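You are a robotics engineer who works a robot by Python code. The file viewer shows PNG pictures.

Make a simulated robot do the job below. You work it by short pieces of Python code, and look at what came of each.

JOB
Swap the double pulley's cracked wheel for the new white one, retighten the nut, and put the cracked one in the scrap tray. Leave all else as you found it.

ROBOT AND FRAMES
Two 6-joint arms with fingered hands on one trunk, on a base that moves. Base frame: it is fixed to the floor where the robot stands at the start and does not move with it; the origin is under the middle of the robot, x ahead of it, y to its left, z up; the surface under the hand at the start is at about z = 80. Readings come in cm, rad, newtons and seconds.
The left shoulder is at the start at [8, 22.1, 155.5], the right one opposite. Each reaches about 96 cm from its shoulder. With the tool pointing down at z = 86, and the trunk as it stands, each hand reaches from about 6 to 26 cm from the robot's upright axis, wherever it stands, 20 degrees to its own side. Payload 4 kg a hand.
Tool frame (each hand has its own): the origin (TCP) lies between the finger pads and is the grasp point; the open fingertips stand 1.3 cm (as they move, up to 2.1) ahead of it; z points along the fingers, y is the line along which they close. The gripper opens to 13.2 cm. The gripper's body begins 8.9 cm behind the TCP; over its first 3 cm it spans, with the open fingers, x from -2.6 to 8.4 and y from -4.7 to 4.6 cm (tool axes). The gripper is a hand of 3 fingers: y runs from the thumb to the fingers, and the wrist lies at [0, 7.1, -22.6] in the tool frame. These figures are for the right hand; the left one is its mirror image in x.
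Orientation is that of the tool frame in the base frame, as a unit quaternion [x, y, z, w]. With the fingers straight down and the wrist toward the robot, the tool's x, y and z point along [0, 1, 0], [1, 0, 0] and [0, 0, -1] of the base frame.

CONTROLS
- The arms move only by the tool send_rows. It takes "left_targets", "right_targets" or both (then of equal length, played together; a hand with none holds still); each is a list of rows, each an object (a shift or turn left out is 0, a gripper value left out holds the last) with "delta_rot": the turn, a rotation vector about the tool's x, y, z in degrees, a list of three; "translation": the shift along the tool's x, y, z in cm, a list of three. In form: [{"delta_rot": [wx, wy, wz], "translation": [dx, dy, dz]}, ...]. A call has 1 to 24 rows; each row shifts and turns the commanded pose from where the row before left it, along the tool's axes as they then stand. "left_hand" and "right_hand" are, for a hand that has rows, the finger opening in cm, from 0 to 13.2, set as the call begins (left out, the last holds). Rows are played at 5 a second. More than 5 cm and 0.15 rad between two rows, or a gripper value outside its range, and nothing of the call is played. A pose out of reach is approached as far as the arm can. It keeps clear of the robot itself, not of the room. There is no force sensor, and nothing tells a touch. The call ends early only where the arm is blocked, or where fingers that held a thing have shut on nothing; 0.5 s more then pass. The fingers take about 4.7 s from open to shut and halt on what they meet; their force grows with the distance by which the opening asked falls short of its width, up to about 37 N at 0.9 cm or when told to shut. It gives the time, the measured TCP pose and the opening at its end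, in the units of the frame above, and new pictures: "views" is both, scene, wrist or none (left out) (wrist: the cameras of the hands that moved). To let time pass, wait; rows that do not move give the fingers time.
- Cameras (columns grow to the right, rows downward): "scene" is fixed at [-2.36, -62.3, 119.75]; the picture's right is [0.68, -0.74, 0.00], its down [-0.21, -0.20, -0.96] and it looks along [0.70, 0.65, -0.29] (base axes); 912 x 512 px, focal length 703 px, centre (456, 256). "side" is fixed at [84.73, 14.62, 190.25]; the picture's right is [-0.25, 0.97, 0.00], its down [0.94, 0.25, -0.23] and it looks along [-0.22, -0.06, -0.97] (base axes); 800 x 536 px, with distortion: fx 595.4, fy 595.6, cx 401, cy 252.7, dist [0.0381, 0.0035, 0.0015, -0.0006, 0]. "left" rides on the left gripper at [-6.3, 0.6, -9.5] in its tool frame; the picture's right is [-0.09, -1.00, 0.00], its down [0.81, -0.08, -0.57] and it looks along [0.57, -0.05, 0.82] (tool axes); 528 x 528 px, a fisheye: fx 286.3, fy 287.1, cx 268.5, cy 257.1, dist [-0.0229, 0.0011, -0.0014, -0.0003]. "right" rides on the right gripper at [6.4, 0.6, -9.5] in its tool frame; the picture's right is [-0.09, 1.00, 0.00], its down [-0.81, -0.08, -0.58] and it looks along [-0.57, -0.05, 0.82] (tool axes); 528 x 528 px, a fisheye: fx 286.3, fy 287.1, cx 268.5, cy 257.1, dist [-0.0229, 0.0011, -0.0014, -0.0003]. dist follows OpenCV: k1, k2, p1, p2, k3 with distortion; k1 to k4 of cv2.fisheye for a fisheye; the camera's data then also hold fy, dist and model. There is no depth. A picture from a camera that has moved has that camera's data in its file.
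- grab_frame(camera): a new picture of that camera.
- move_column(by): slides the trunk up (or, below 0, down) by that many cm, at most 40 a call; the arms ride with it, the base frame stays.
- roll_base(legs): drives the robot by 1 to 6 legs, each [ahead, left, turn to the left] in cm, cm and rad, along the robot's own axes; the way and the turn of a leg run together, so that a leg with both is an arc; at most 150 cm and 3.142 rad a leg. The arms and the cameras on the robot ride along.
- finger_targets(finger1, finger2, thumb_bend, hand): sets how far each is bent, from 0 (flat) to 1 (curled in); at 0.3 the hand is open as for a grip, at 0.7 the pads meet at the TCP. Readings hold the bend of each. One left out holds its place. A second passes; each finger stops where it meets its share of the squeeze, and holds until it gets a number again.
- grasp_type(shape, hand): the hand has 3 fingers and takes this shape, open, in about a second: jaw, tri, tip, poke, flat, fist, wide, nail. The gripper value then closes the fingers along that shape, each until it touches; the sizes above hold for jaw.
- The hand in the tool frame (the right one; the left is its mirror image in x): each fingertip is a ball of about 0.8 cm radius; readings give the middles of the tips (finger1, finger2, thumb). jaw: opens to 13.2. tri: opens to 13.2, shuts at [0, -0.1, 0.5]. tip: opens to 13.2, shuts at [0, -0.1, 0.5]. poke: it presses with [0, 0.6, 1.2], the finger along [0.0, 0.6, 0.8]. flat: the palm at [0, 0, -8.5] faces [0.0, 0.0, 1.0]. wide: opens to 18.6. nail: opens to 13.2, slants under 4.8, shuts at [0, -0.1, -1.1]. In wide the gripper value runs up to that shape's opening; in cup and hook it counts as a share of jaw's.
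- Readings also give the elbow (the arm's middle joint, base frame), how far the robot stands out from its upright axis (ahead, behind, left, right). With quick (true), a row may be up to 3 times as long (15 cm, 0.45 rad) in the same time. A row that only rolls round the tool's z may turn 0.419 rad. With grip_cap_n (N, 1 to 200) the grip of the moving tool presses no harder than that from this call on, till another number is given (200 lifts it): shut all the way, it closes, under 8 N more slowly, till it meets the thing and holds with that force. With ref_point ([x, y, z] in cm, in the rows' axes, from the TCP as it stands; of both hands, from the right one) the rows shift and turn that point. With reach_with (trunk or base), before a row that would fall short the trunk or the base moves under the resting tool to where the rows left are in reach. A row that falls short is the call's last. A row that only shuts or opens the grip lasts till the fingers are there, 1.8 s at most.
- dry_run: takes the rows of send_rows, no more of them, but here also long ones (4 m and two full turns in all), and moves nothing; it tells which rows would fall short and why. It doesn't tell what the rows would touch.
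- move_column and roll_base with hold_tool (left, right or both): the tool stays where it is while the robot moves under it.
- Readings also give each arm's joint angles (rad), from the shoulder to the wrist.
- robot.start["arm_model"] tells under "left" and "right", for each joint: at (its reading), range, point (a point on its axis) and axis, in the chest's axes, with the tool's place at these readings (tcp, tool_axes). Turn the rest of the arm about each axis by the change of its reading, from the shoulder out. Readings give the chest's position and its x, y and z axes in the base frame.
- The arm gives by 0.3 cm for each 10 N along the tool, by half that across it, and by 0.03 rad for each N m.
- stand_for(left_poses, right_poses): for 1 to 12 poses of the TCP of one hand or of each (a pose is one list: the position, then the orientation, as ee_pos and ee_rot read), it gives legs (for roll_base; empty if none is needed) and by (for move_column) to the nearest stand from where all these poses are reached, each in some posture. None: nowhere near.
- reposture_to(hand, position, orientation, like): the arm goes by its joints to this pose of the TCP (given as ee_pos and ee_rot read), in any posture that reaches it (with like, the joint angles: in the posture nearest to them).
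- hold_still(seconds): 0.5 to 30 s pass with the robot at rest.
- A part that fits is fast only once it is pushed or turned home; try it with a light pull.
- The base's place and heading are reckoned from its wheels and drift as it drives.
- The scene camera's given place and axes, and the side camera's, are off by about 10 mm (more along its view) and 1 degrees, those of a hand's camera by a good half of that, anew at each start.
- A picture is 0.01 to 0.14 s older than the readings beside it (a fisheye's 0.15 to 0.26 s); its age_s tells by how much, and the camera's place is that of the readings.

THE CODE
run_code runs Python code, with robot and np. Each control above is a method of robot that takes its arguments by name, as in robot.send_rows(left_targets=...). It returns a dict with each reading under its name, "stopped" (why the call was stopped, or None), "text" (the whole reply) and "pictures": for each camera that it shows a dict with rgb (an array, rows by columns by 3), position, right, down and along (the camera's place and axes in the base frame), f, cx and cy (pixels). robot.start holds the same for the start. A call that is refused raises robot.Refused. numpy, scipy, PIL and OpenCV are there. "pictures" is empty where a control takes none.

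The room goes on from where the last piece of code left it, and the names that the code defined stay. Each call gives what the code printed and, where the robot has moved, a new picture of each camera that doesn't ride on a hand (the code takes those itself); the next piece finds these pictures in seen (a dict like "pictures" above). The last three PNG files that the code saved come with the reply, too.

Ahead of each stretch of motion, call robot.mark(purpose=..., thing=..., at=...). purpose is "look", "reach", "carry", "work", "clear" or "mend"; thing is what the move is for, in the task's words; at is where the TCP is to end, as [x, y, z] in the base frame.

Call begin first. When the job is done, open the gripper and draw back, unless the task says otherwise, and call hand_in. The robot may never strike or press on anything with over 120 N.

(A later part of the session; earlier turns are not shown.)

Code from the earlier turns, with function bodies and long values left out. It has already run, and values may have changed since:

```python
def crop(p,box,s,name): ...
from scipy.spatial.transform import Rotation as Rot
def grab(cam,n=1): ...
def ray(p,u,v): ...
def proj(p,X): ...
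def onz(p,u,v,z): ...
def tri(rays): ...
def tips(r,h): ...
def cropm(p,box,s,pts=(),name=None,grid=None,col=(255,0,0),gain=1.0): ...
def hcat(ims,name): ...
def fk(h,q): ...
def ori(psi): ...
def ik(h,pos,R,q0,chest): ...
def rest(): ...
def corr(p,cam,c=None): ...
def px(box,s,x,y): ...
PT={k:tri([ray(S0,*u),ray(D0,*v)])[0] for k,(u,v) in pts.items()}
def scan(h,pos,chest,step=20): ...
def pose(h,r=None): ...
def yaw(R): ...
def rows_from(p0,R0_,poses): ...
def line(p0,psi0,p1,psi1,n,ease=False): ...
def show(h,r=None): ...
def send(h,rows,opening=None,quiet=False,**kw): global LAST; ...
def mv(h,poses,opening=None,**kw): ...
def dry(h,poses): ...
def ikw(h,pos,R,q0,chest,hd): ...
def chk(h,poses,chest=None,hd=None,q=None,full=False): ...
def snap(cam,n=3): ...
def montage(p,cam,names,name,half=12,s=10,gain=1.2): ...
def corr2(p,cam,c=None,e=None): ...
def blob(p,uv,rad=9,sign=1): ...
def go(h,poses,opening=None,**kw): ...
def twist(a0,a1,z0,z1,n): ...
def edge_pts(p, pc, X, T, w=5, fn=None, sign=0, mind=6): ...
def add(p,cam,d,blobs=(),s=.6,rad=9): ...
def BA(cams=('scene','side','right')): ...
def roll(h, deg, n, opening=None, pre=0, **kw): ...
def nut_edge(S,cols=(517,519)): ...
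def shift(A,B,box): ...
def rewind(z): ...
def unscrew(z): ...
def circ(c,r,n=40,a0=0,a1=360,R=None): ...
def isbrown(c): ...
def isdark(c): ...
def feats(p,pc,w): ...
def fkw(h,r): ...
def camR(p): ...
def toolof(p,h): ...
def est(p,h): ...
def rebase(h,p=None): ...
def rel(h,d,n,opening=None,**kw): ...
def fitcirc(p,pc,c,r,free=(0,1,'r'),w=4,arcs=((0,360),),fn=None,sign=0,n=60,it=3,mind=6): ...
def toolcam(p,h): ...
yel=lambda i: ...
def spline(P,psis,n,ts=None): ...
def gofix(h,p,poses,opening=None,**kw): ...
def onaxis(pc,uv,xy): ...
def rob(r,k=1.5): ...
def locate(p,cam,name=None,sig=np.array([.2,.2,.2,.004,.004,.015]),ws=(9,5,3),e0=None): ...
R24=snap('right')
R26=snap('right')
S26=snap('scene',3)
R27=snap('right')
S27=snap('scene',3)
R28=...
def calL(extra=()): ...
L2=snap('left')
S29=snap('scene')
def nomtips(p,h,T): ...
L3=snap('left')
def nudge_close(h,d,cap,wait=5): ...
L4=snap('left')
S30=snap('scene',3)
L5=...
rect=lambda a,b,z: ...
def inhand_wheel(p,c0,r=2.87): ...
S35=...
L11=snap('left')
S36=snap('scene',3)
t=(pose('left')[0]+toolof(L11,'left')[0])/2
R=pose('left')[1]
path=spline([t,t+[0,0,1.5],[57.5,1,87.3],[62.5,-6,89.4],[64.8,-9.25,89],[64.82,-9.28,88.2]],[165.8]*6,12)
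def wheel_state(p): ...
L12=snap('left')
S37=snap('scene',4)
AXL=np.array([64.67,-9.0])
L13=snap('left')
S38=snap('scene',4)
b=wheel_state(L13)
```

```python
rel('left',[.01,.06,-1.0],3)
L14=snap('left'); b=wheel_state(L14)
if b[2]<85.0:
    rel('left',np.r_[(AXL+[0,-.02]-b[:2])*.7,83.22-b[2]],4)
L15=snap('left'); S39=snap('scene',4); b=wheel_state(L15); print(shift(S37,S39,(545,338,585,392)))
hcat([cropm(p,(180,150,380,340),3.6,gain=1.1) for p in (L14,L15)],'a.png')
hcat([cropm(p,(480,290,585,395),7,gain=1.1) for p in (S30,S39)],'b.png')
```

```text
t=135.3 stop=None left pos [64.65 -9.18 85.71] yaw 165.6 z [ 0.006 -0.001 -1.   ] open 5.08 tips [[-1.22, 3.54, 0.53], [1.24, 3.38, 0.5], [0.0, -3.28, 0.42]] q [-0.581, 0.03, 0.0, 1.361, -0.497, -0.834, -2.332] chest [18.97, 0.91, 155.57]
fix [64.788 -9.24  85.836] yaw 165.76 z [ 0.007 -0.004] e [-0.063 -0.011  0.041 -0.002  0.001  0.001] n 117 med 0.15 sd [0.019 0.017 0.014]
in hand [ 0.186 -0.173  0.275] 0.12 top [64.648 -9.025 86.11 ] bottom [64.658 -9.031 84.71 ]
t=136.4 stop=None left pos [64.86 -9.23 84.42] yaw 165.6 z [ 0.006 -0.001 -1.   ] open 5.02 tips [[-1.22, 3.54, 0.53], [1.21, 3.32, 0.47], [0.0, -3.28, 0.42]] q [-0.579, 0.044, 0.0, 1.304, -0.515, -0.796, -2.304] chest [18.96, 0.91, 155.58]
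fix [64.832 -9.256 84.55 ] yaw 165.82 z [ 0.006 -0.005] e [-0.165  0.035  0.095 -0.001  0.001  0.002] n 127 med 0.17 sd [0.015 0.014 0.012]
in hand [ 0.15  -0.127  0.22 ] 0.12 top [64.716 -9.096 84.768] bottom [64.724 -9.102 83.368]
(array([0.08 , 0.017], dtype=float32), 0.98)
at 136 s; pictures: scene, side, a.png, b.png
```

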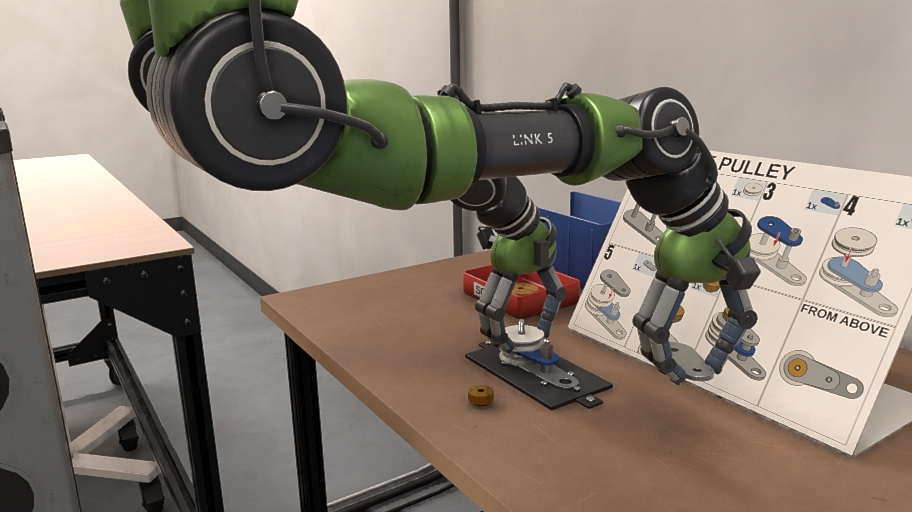

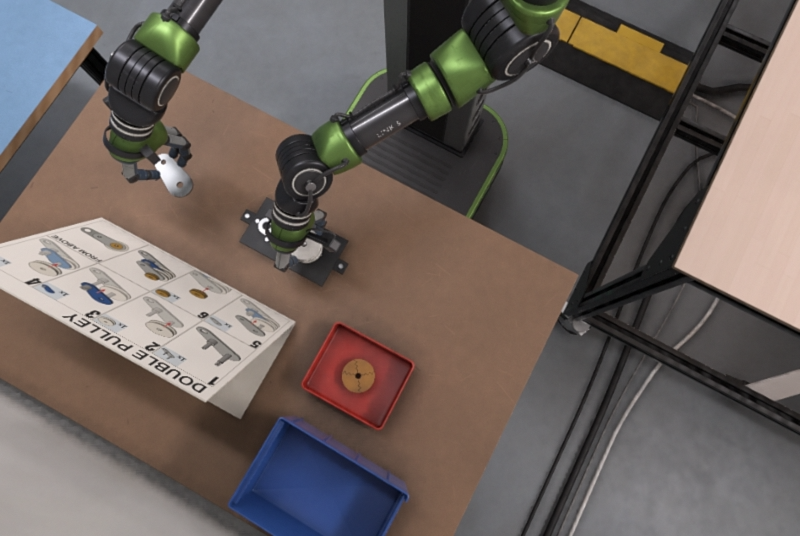

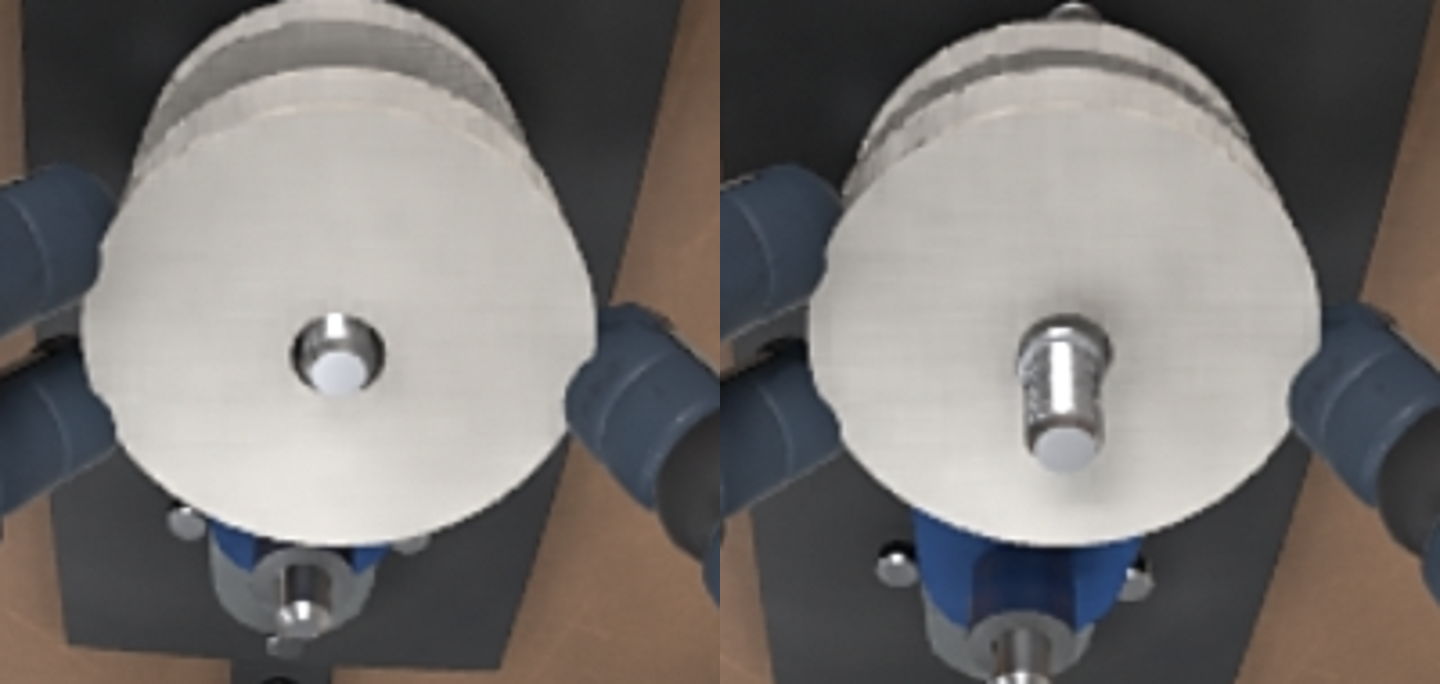

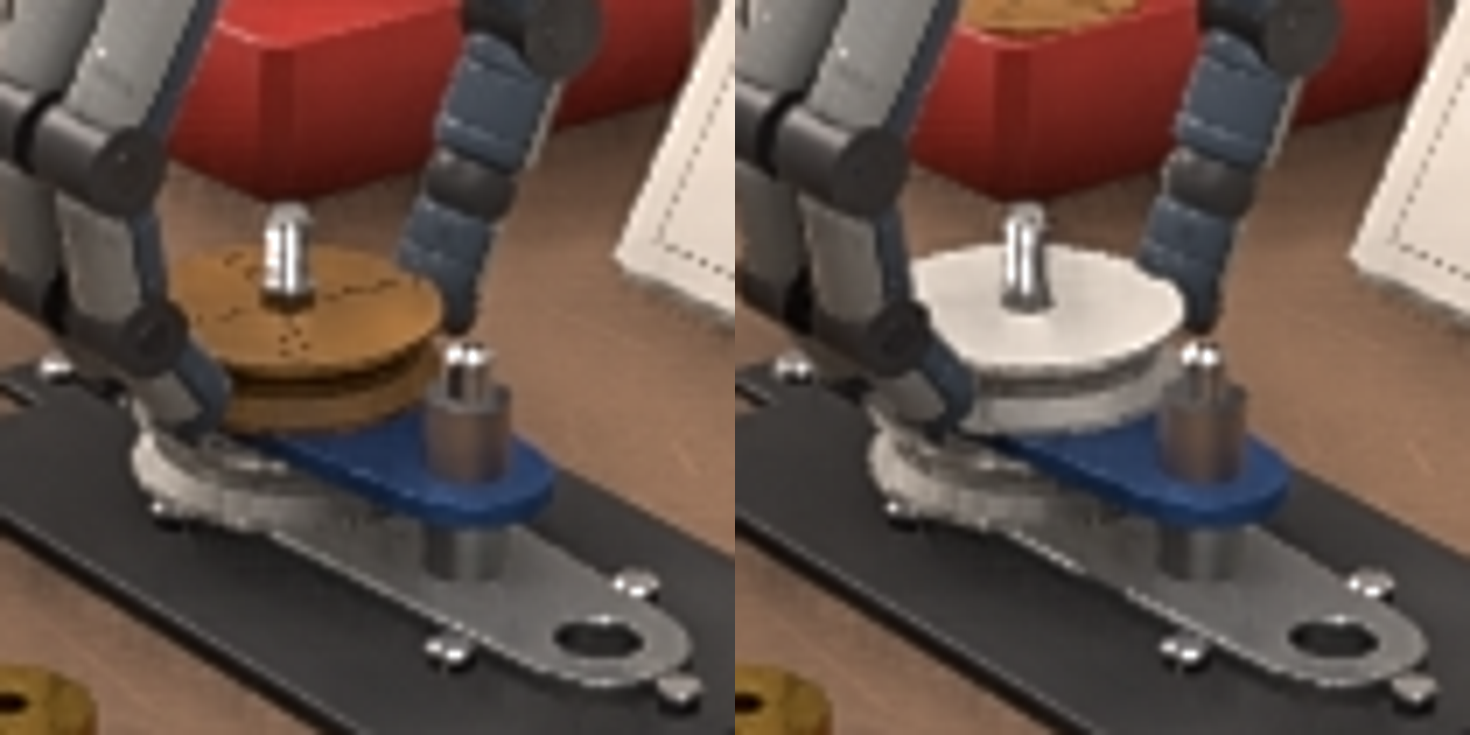

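```python
robot.mark(purpose='clear',thing='new white wheel',at=[60,22,91])
send('left',[{}],opening=7.0)
L16=snap('left'); S40=snap('scene',4); locate(L16,'left'); pc=corr2(L16,'left')
print('wheel',fitcirc(L16,pc,[64.7,-9.08,84.66],2.865,free=(0,1,2),arcs=((160,355),))[:3])
cs,r,m,f2,_=fitcirc(L16,pc,[64.68,-9.02,86.45],.3,w=3); print('stud',cs,r,m)
print(shift(S27,S40,(532,338,585,392)))
R29=snap('right',4)
for k,p in (('R26',R26),('R27',R27)):
    tcm=toolcam(p,'right')
    h1=fitcirc(p,tcm,[.15,1.15,.1],.47,w=5); h2=fitcirc(p,tcm,[-.28,-4.0,.15],.5,w=5,arcs=((0,360),) if k=='R27' else ((-20,50),)); print(k,h1[:3],h2[:3])
    t,R=est(p,'right'); print([t+R.apply([h[0][1],h[0][0],-h[0][2]]) for h in (h1,h2)])
print('plate shift',shift(R28,R29,(222,200,298,335)))
hcat([cropm(L16,(220,180,340,360),4,f2[::4],gain=1.1),cropm(R27,(200,170,320,350),4,np.vstack([h1[4],h2[4]])[::4]),cropm(R29,(200,170,320,350),4,np.vstack([h1[4],h2[4]])[::4],gain=1.4)],'a.png')
hcat([cropm(p,(480,290,585,395),7,gain=1.1) for p in (S29,S40)],'b.png')
```

```text
t=137.6 stop=None left pos [64.78 -9.24 84.31] yaw 165.6 z [ 0.006 -0.001 -1.   ] open 6.93 tips [[-1.19, 4.22, 0.51], [1.22, 4.2, 0.59], [-0.03, -4.39, 0.37]] q [-0.579, 0.045, 0.0, 1.299, -0.518, -0.792, -2.299] chest [18.97, 0.91, 155.57]
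fix [64.845 -9.23  84.135] yaw 165.82 z [ 0.007 -0.005] e [-0.072  0.058 -0.134 -0.001  0.     0.001] n 125 med 0.15 sd [0.014 0.013 0.012]
wheel (array([64.75 , -8.987, 84.657]), 2.865, 0.09330701438461761)
stud [64.726 -8.996 86.45 ] 0.3019229821169183 0.10811286482212303
(array([0.164, 0.249], dtype=float32), 0.73)
R26 (array([0.257, 1.127, 0.1  ]), np.float64(0.4468388678178173), 0.11044934322984436) (array([-0.075, -3.771,  0.15 ]), np.float64(0.4790715921326863), 0.012378574378995172)
[array([ 63.34 , -14.072,  85.961]), array([64.36 , -9.27 , 86.023])]
R27 (array([0.262, 1.119, 0.1  ]), np.float64(0.44449651872039364), 0.15784929890835347) (array([-0.135, -3.765,  0.15 ]), np.float64(0.5293758545036177), 0.1331585916869178)
[array([ 63.254, -13.985,  87.613]), array([64.335, -9.206, 87.684])]
plate shift (array([-0.183, -0.182], dtype=float32), 0.94)
at 138 s; pictures: scene, side, a.png, b.png
```

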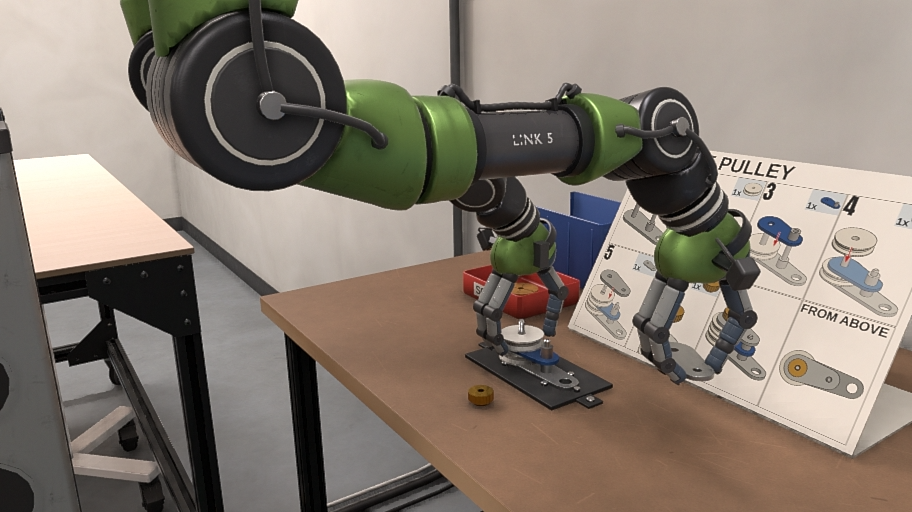

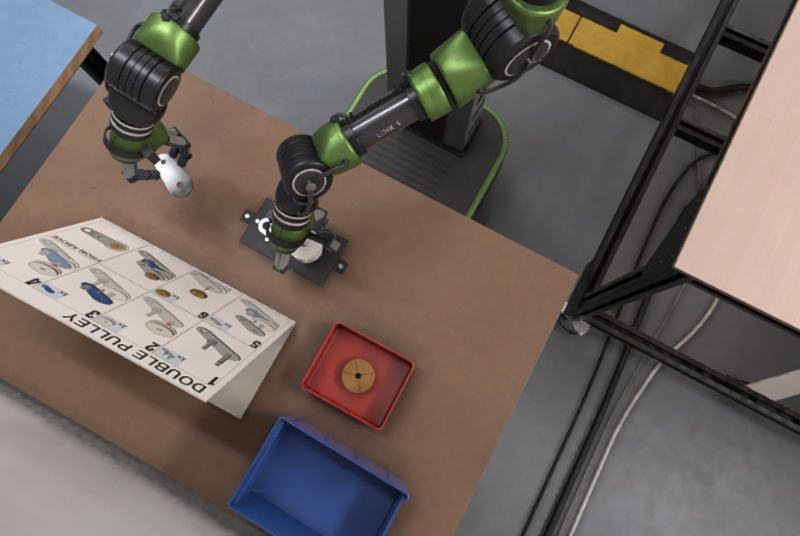

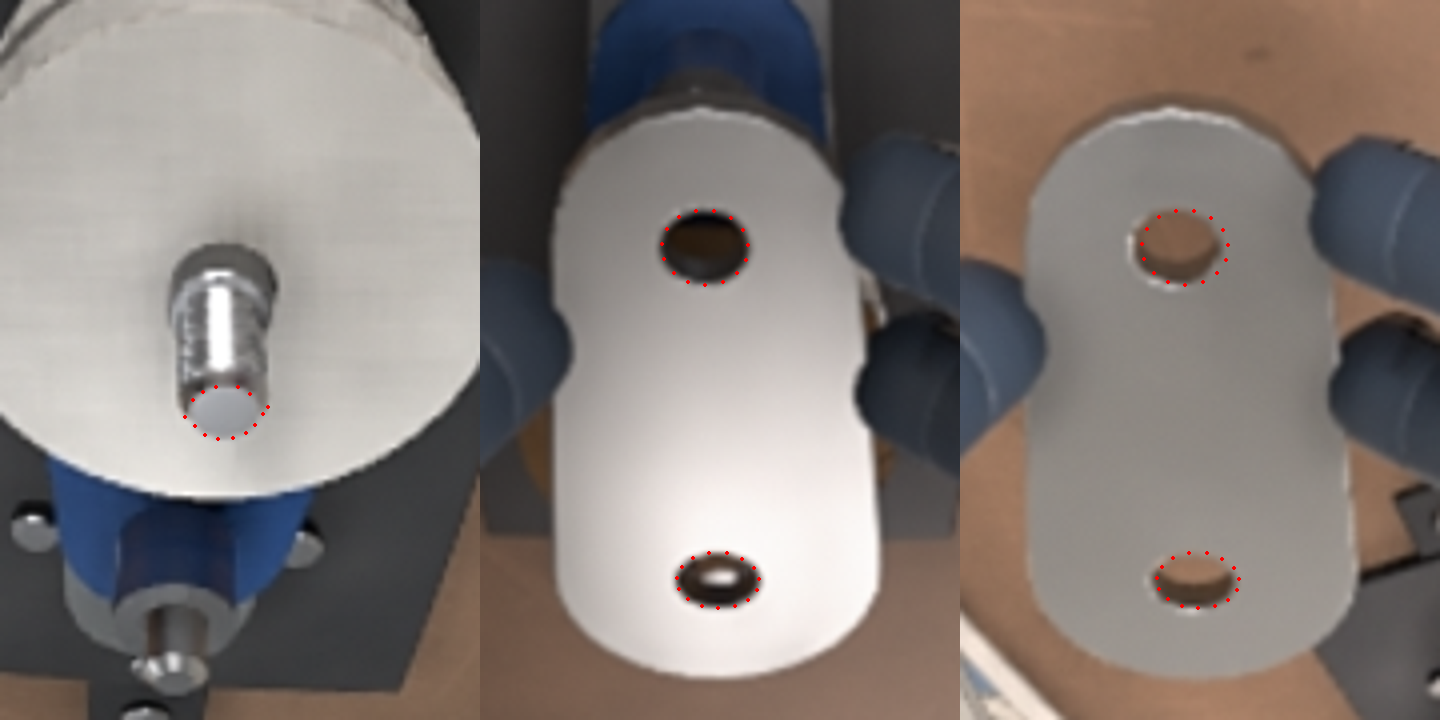

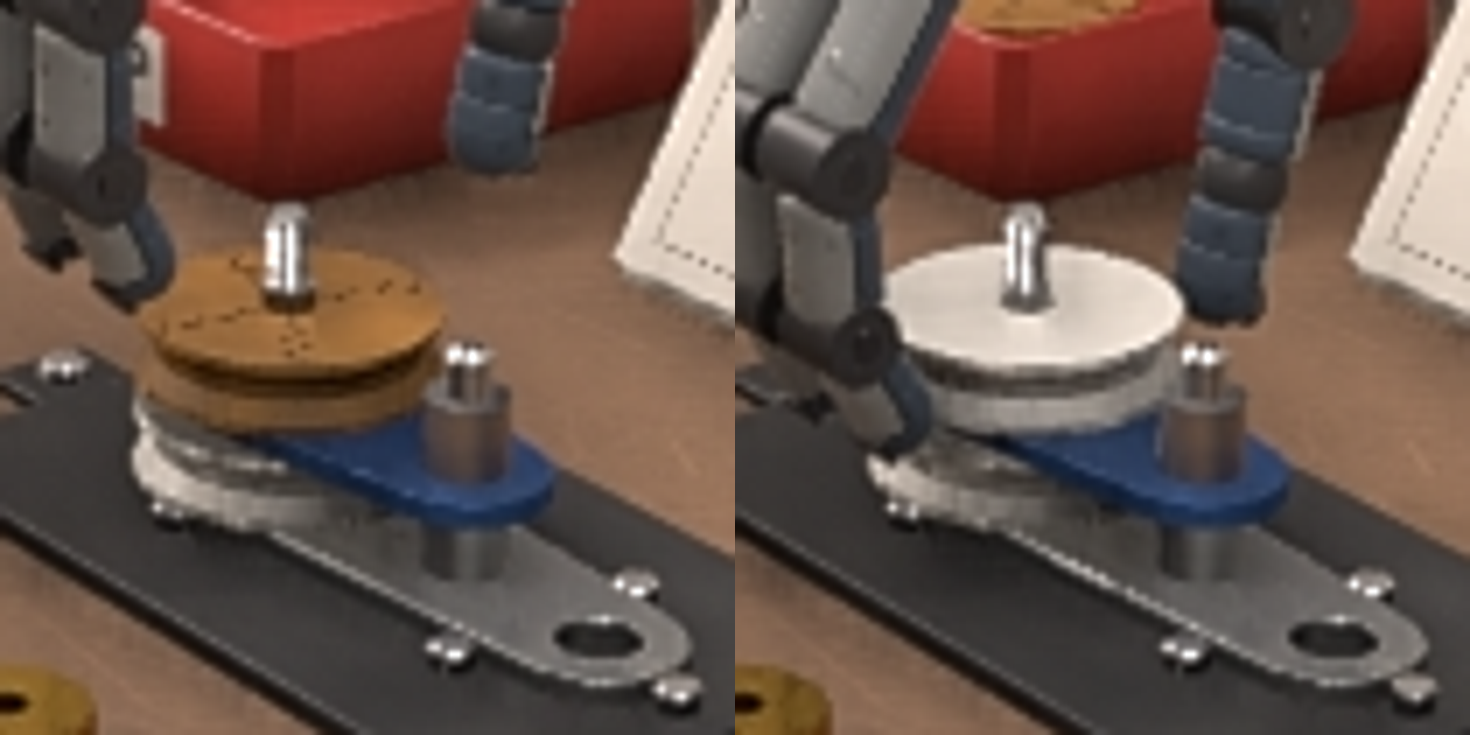

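```python
PG=np.array([63.79,-12.97])
robot.mark(purpose='carry',thing='top plate',at=[63.79,-12.97,85.3])
tl_,Rl_=est(L16,'left'); tr_=(pose('right')[0]+toolof(R29,'right')[0]+toolof(R28,'right')[0]+pose('right',R28['r'])[0])/4; Rr_=Rot.concatenate([pose('right')[1],toolof(R29,'right')[1],toolof(R28,'right')[1]]).mean()
print(tr_)
pl=[(tl_+[0,0,dz],ori(165.8)) for dz in (.7,1.9,3.3)]+spline([tl_+[0,0,3.3],[64.6,-5,90],[62.5,8,91],[60,22,91]],[-194.2,-188,-171,-152],13)
pl+=[pl[-1]]*3
pr=[(tr_,Rr_)]*7+spline([tr_,[61.3,-23,90.2],np.r_[PG-[.3,1.2],89.2],np.r_[PG,87.65]],[146.2,159,169.5,170.2],12)
chk('left',pl); chk('right',pr)
a=dict(right_targets=rows_from(tr_,Rr_,pr),left_targets=rows_from(tl_,Rl_,pl))
d=robot.dry_run(**a); print(d['text'])
if 'every row is in reach' in d['text']:
    LAST=robot.send_rows(**a); show('right'); show('left')
    R30=snap('right'); S41=snap('scene',4); L17=snap('left',3); locate(R30,'right')
    for p in (R24,R26,R27,R30): print('eye',fitcirc(p,corr2(p,'right'),PT['eye']+[0,-.08,0],.85,w=5)[:3])
    hcat([cropm(p,(200,100,320,350),3.6,gain=1.1) for p in (R26,R27,R30)],'a.png')
    hcat([cropm(p,(480,285,585,395),7,gain=1.1) for p in (S27,S41)],'b.png')
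    cropm(L17,(0,0,528,528),2,name='c.png')
```

```text
[ 58.465 -35.126  90.412]
[0.68, 0.65, 0.63, 0.62, 0.62, 0.64, 0.65, 0.66, 0.67, 0.68, 0.68, 0.68, 0.67, 0.65, 0.62, 0.59, 0.59, 0.59, 0.59] [ 0.172 -0.419  0.     1.915 -0.443 -0.932 -2.414]
[0.28, 0.28, 0.28, 0.28, 0.28, 0.28, 0.28, 0.31, 0.34, 0.36, 0.38, 0.4, 0.42, 0.42, 0.43, 0.44, 0.45, 0.47, 0.49] [-0.537  0.004  0.     1.442 -0.391 -0.844 -2.511]
every row is in reach
left fingertips at the last pose, as now bent (base frame): [[55.8, 21.1, 90.7], [56.9, 19.0, 90.7], [64.0, 24.1, 90.7]]
right fingertips at the last pose, as now bent (base frame): [[61.4, -13.7, 87.3], [61.8, -11.3, 87.3], [66.3, -13.3, 87.4]]
t=142.1 stop=None right pos [ 63.78 -12.87  87.71] yaw 170.2 z [ 0.     0.003 -1.   ] open 3.0 tips [[1.23, 2.24, 0.47], [-1.18, 2.31, 0.51], [0.04, -2.46, 0.49]] q [-0.536, -0.007, 0.0, 1.463, -0.391, -0.846, -2.513] chest [19.06, 1.21, 155.51]
t=142.1 stop=None left pos [60.13 22.19 91.06] yaw -152.5 z [-0.002  0.001 -1.   ] open 6.94 tips [[-1.19, 4.22, 0.51], [1.22, 4.2, 0.59], [-0.03, -4.39, 0.37]] q [0.169, -0.426, 0.0, 1.929, -0.438, -0.934, -2.423] chest [19.06, 1.21, 155.51]
fix [ 63.9   -12.736  87.543] yaw 170.50 z [0.    0.002] e [ 0.142  0.109 -0.136  0.002 -0.     0.006] n 131 med 0.18 sd [0.026 0.016 0.015]
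eye (array([ 62.625, -17.615,  81.39 ]), np.float64(0.7929516299294547), 0.09617076687677079)
eye (array([ 62.573, -17.563,  81.39 ]), np.float64(0.7929995407599634), 0.1164589762294894)
eye (array([ 62.567, -17.567,  81.39 ]), np.float64(0.7923271769000211), 0.12835657902344944)
eye (array([ 62.575, -17.553,  81.39 ]), np.float64(0.792560131555941), 0.0854988645521812)
at 142 s; pictures: scene, side, a.png, b.png, c.png
```

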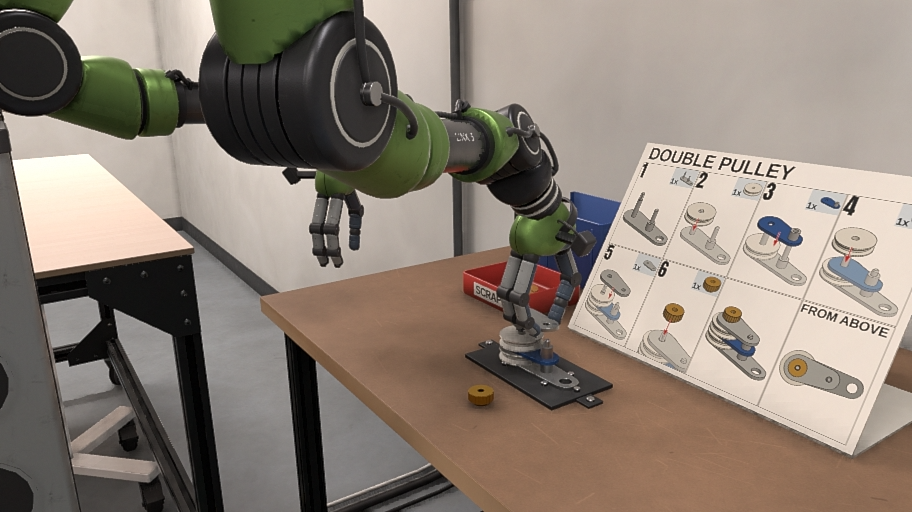

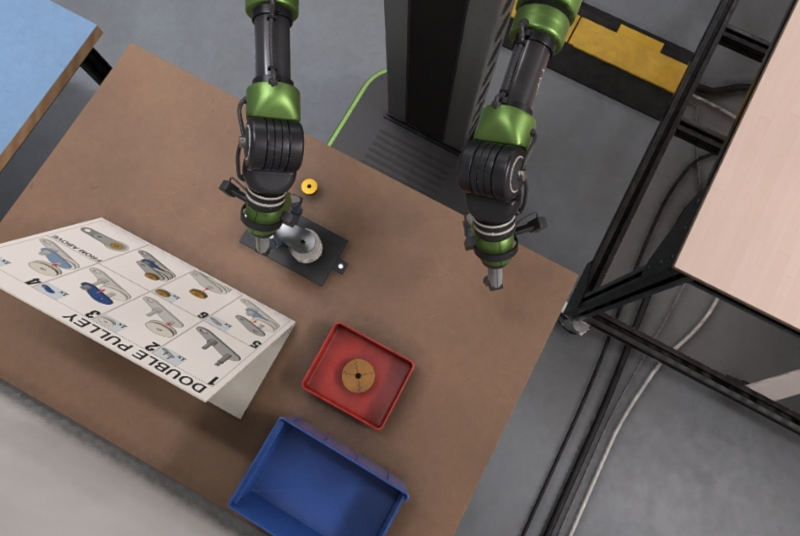

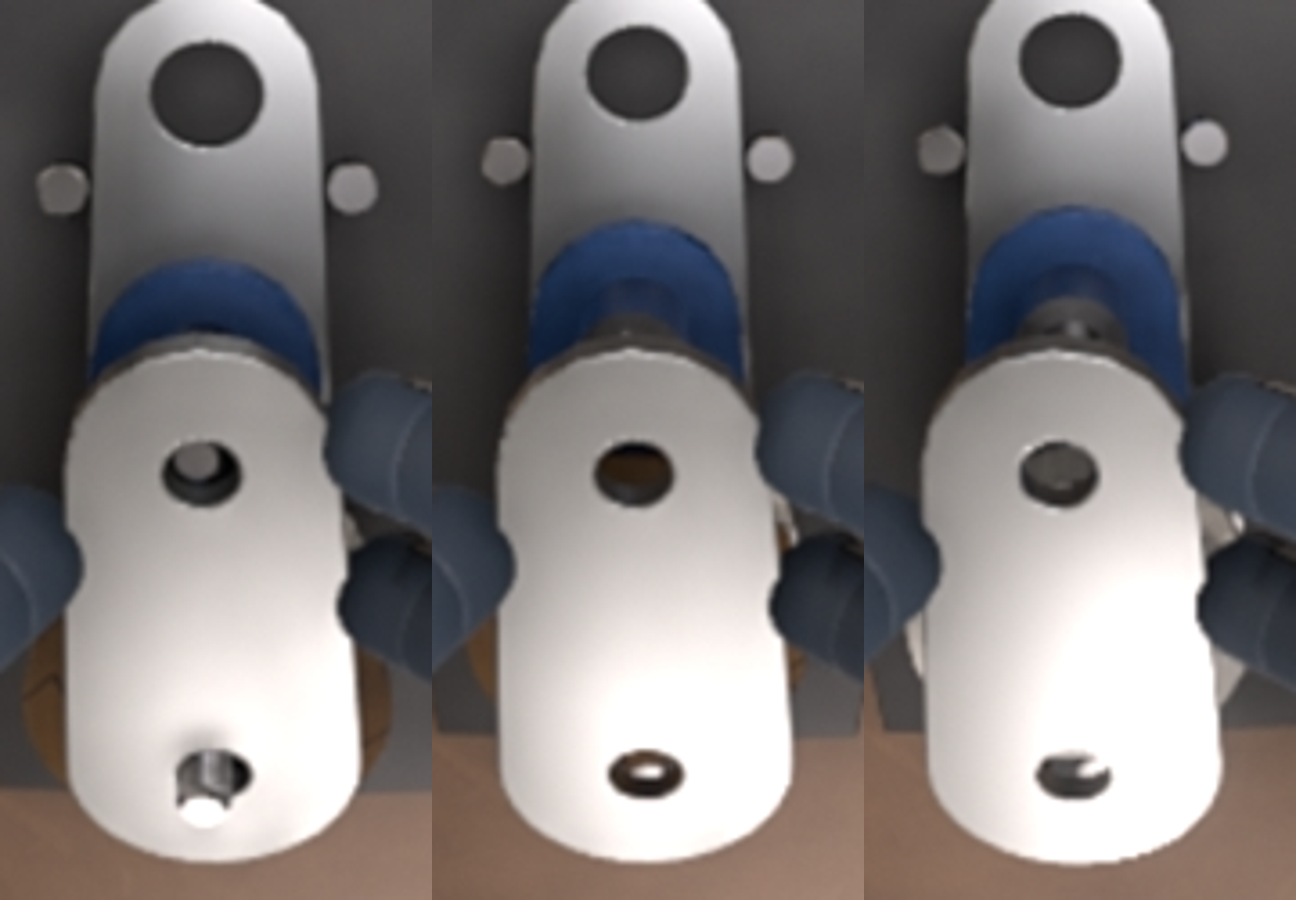

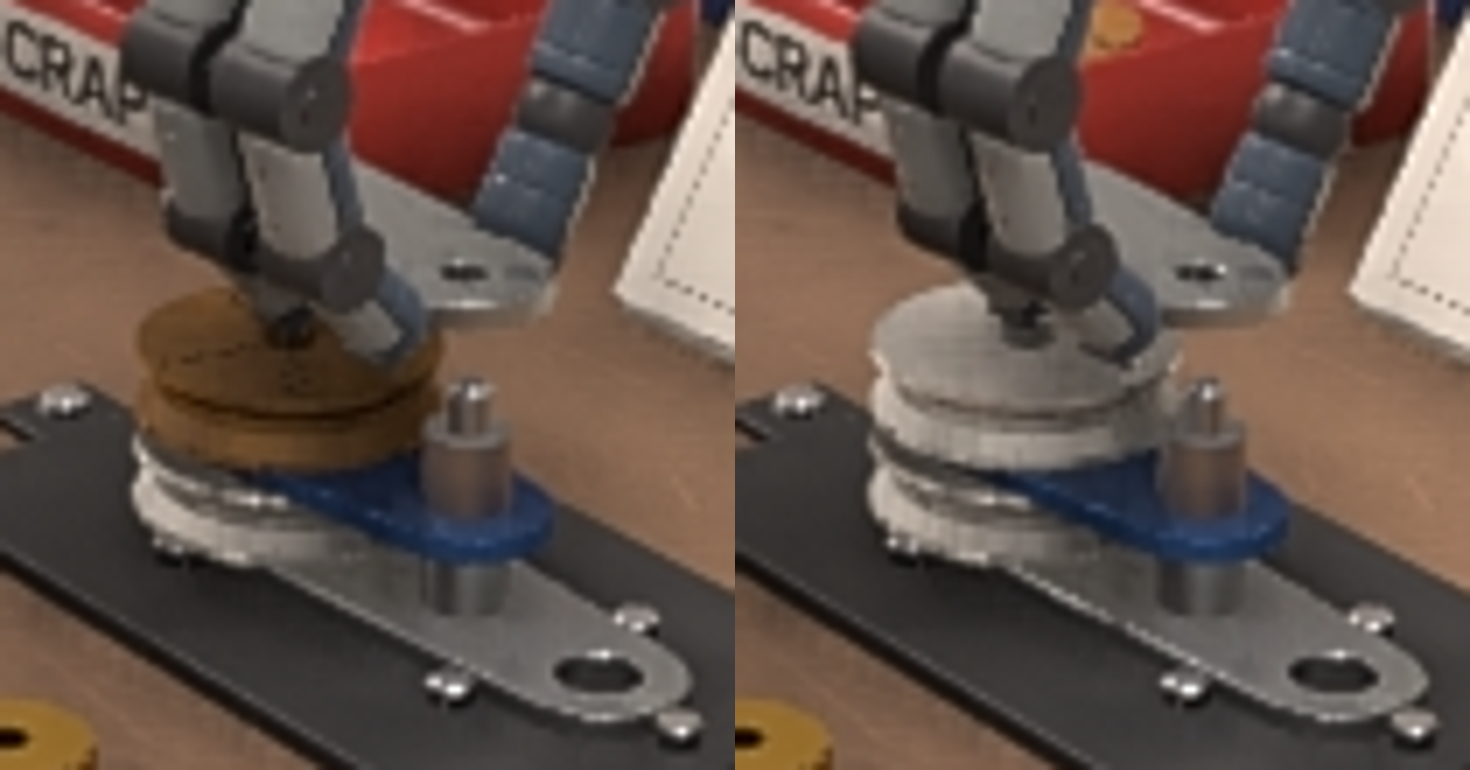

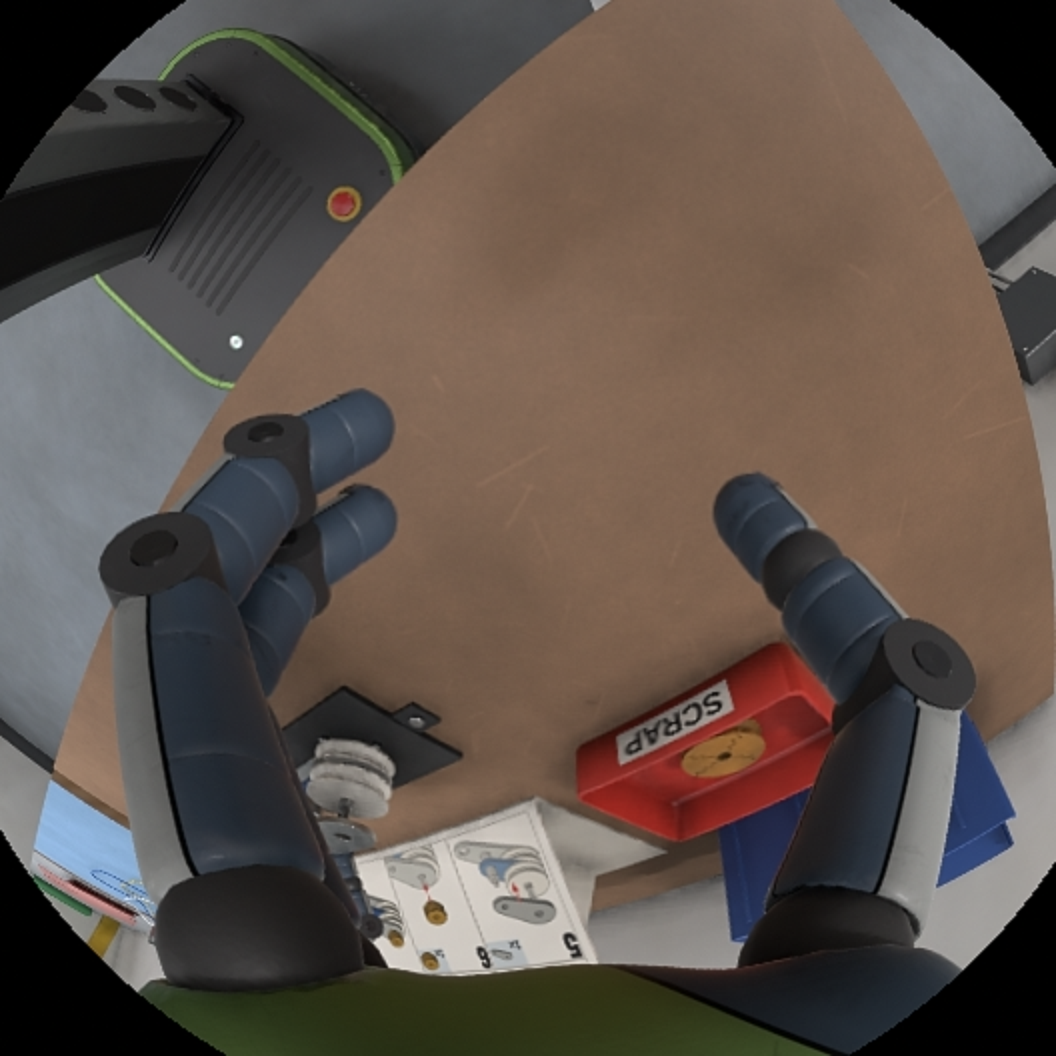

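```python
PG=np.array([63.77,-12.95]); t,R=est(R30,'right')
rel('right',np.r_[(PG-t[:2])*.9,-.42],2)
R31=snap('right'); t,R=locate(R31,'right')
if np.linalg.norm(t[:2]-PG)<.1:
    rel('right',np.r_[(PG-t[:2])*.7,86.2-t[2]],3)
R32=snap('right'); t,R=locate(R32,'right'); S42=snap('scene',4)
hcat([cropm(p,(200,170,320,350),4,gain=1.0) for p in (R26,R31,R32)],'a.png')
hcat([cropm(p,(480,285,585,395),7,gain=1.1) for p in (S26,S42)],'b.png')
```

```text
t=142.8 stop=None right pos [ 63.75 -13.03  87.38] yaw 170.2 z [ 0.     0.003 -1.   ] open 3.0 tips [[1.23, 2.24, 0.47], [-1.18, 2.31, 0.51], [0.04, -2.46, 0.49]] q [-0.532, -0.007, 0.0, 1.454, -0.391, -0.838, -2.513] chest [19.07, 1.21, 155.51]
fix [ 63.864 -12.897  87.237] yaw 170.52 z [0.    0.002] e [ 0.097  0.062 -0.097  0.003 -0.     0.004] n 130 med 0.19 sd [0.024 0.016 0.015]
fix [ 63.863 -12.897  87.237] yaw 170.52 z [0.    0.002] e [ 0.096  0.063 -0.096  0.003 -0.     0.004] n 130 med 0.19 sd [0.024 0.016 0.015]
at 143 s; pictures: scene, side, a.png, b.png
```

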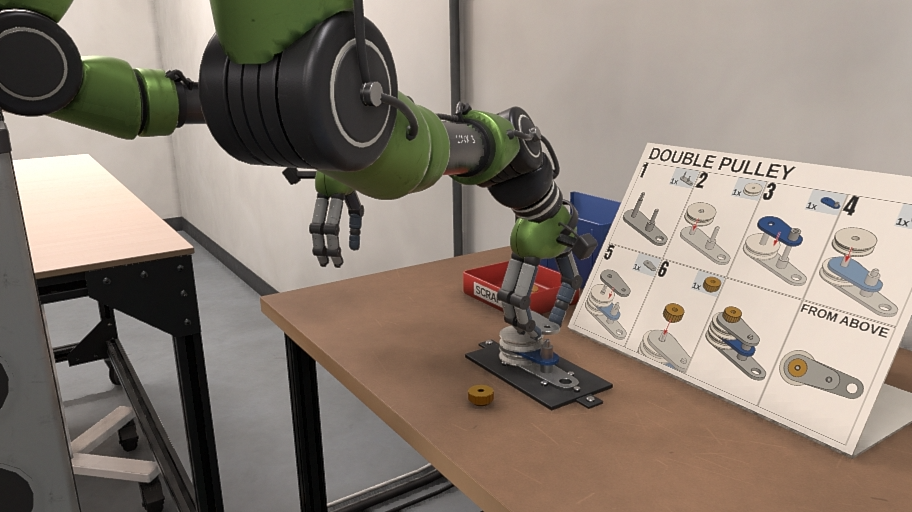

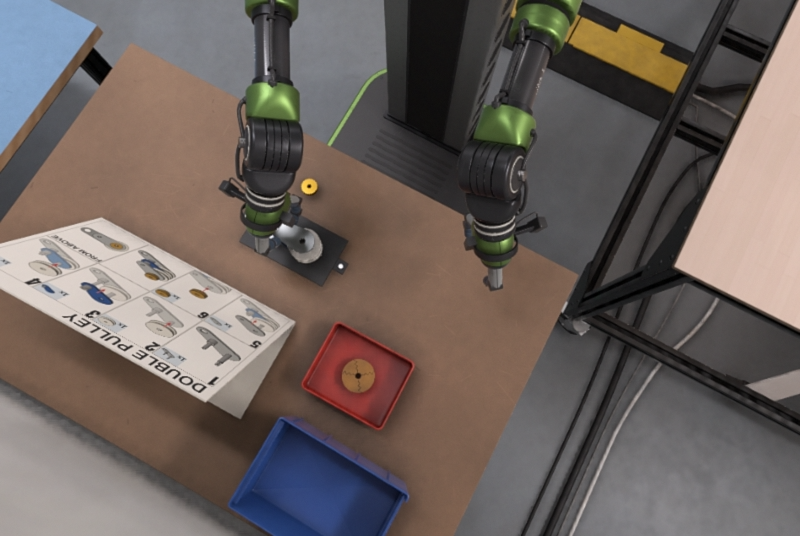

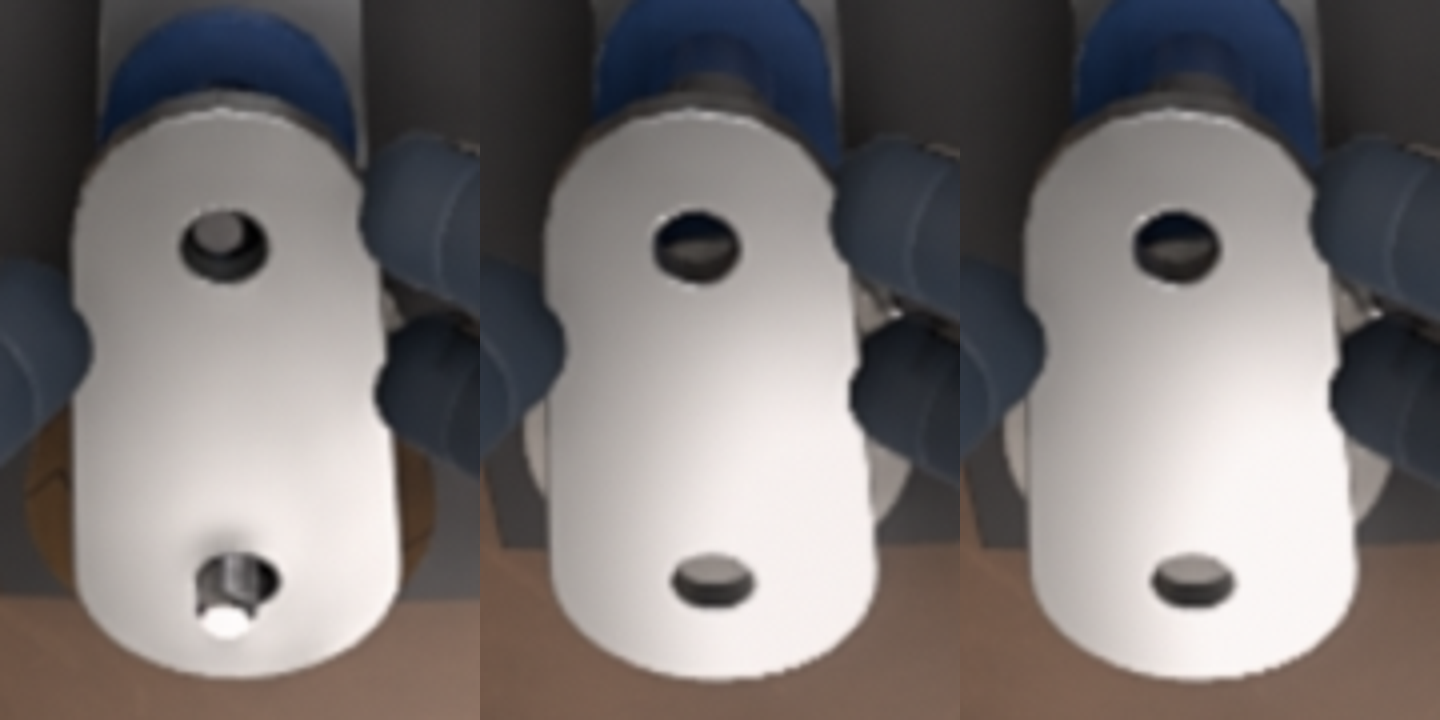

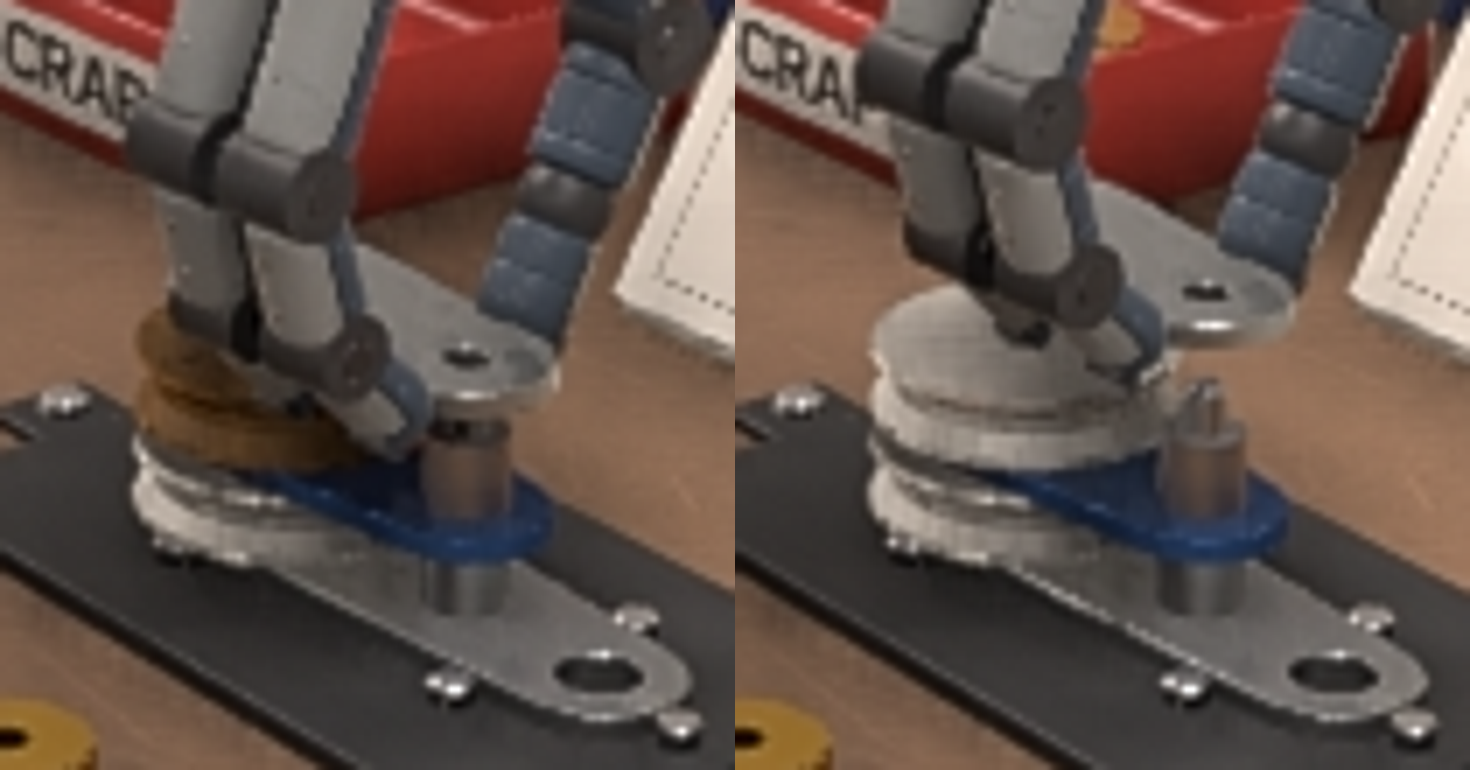

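```python
PG=np.array([63.755,-12.95])
rel('right',np.r_[(PG-t[:2])*[1,.7],86.05-t[2]],3)
R32=snap('right'); t,R=locate(R32,'right'); S42=snap('scene',4)
hcat([cropm(p,(225,205,295,345),6,gain=1.0) for p in (R24,R26,R32)],'a.png')
hcat([cropm(p,(480,285,585,395),7,gain=1.1) for p in (S26,S42)],'b.png')
```

```text
t=144.5 stop=None right pos [ 63.66 -13.08  86.23] yaw 170.2 z [ 0.     0.003 -1.   ] open 3.0 tips [[1.23, 2.24, 0.47], [-1.18, 2.31, 0.51], [0.04, -2.46, 0.49]] q [-0.531, -0.003, 0.0, 1.412, -0.401, -0.803, -2.496] chest [19.07, 1.22, 155.5]
fix [ 63.817 -12.98   86.014] yaw 170.56 z [0.003 0.002] e [ 0.261  0.157 -0.174  0.002 -0.001  0.005] n 131 med 0.15 sd [0.02  0.012 0.014]
at 144 s; pictures: scene, side, a.png, b.png
```

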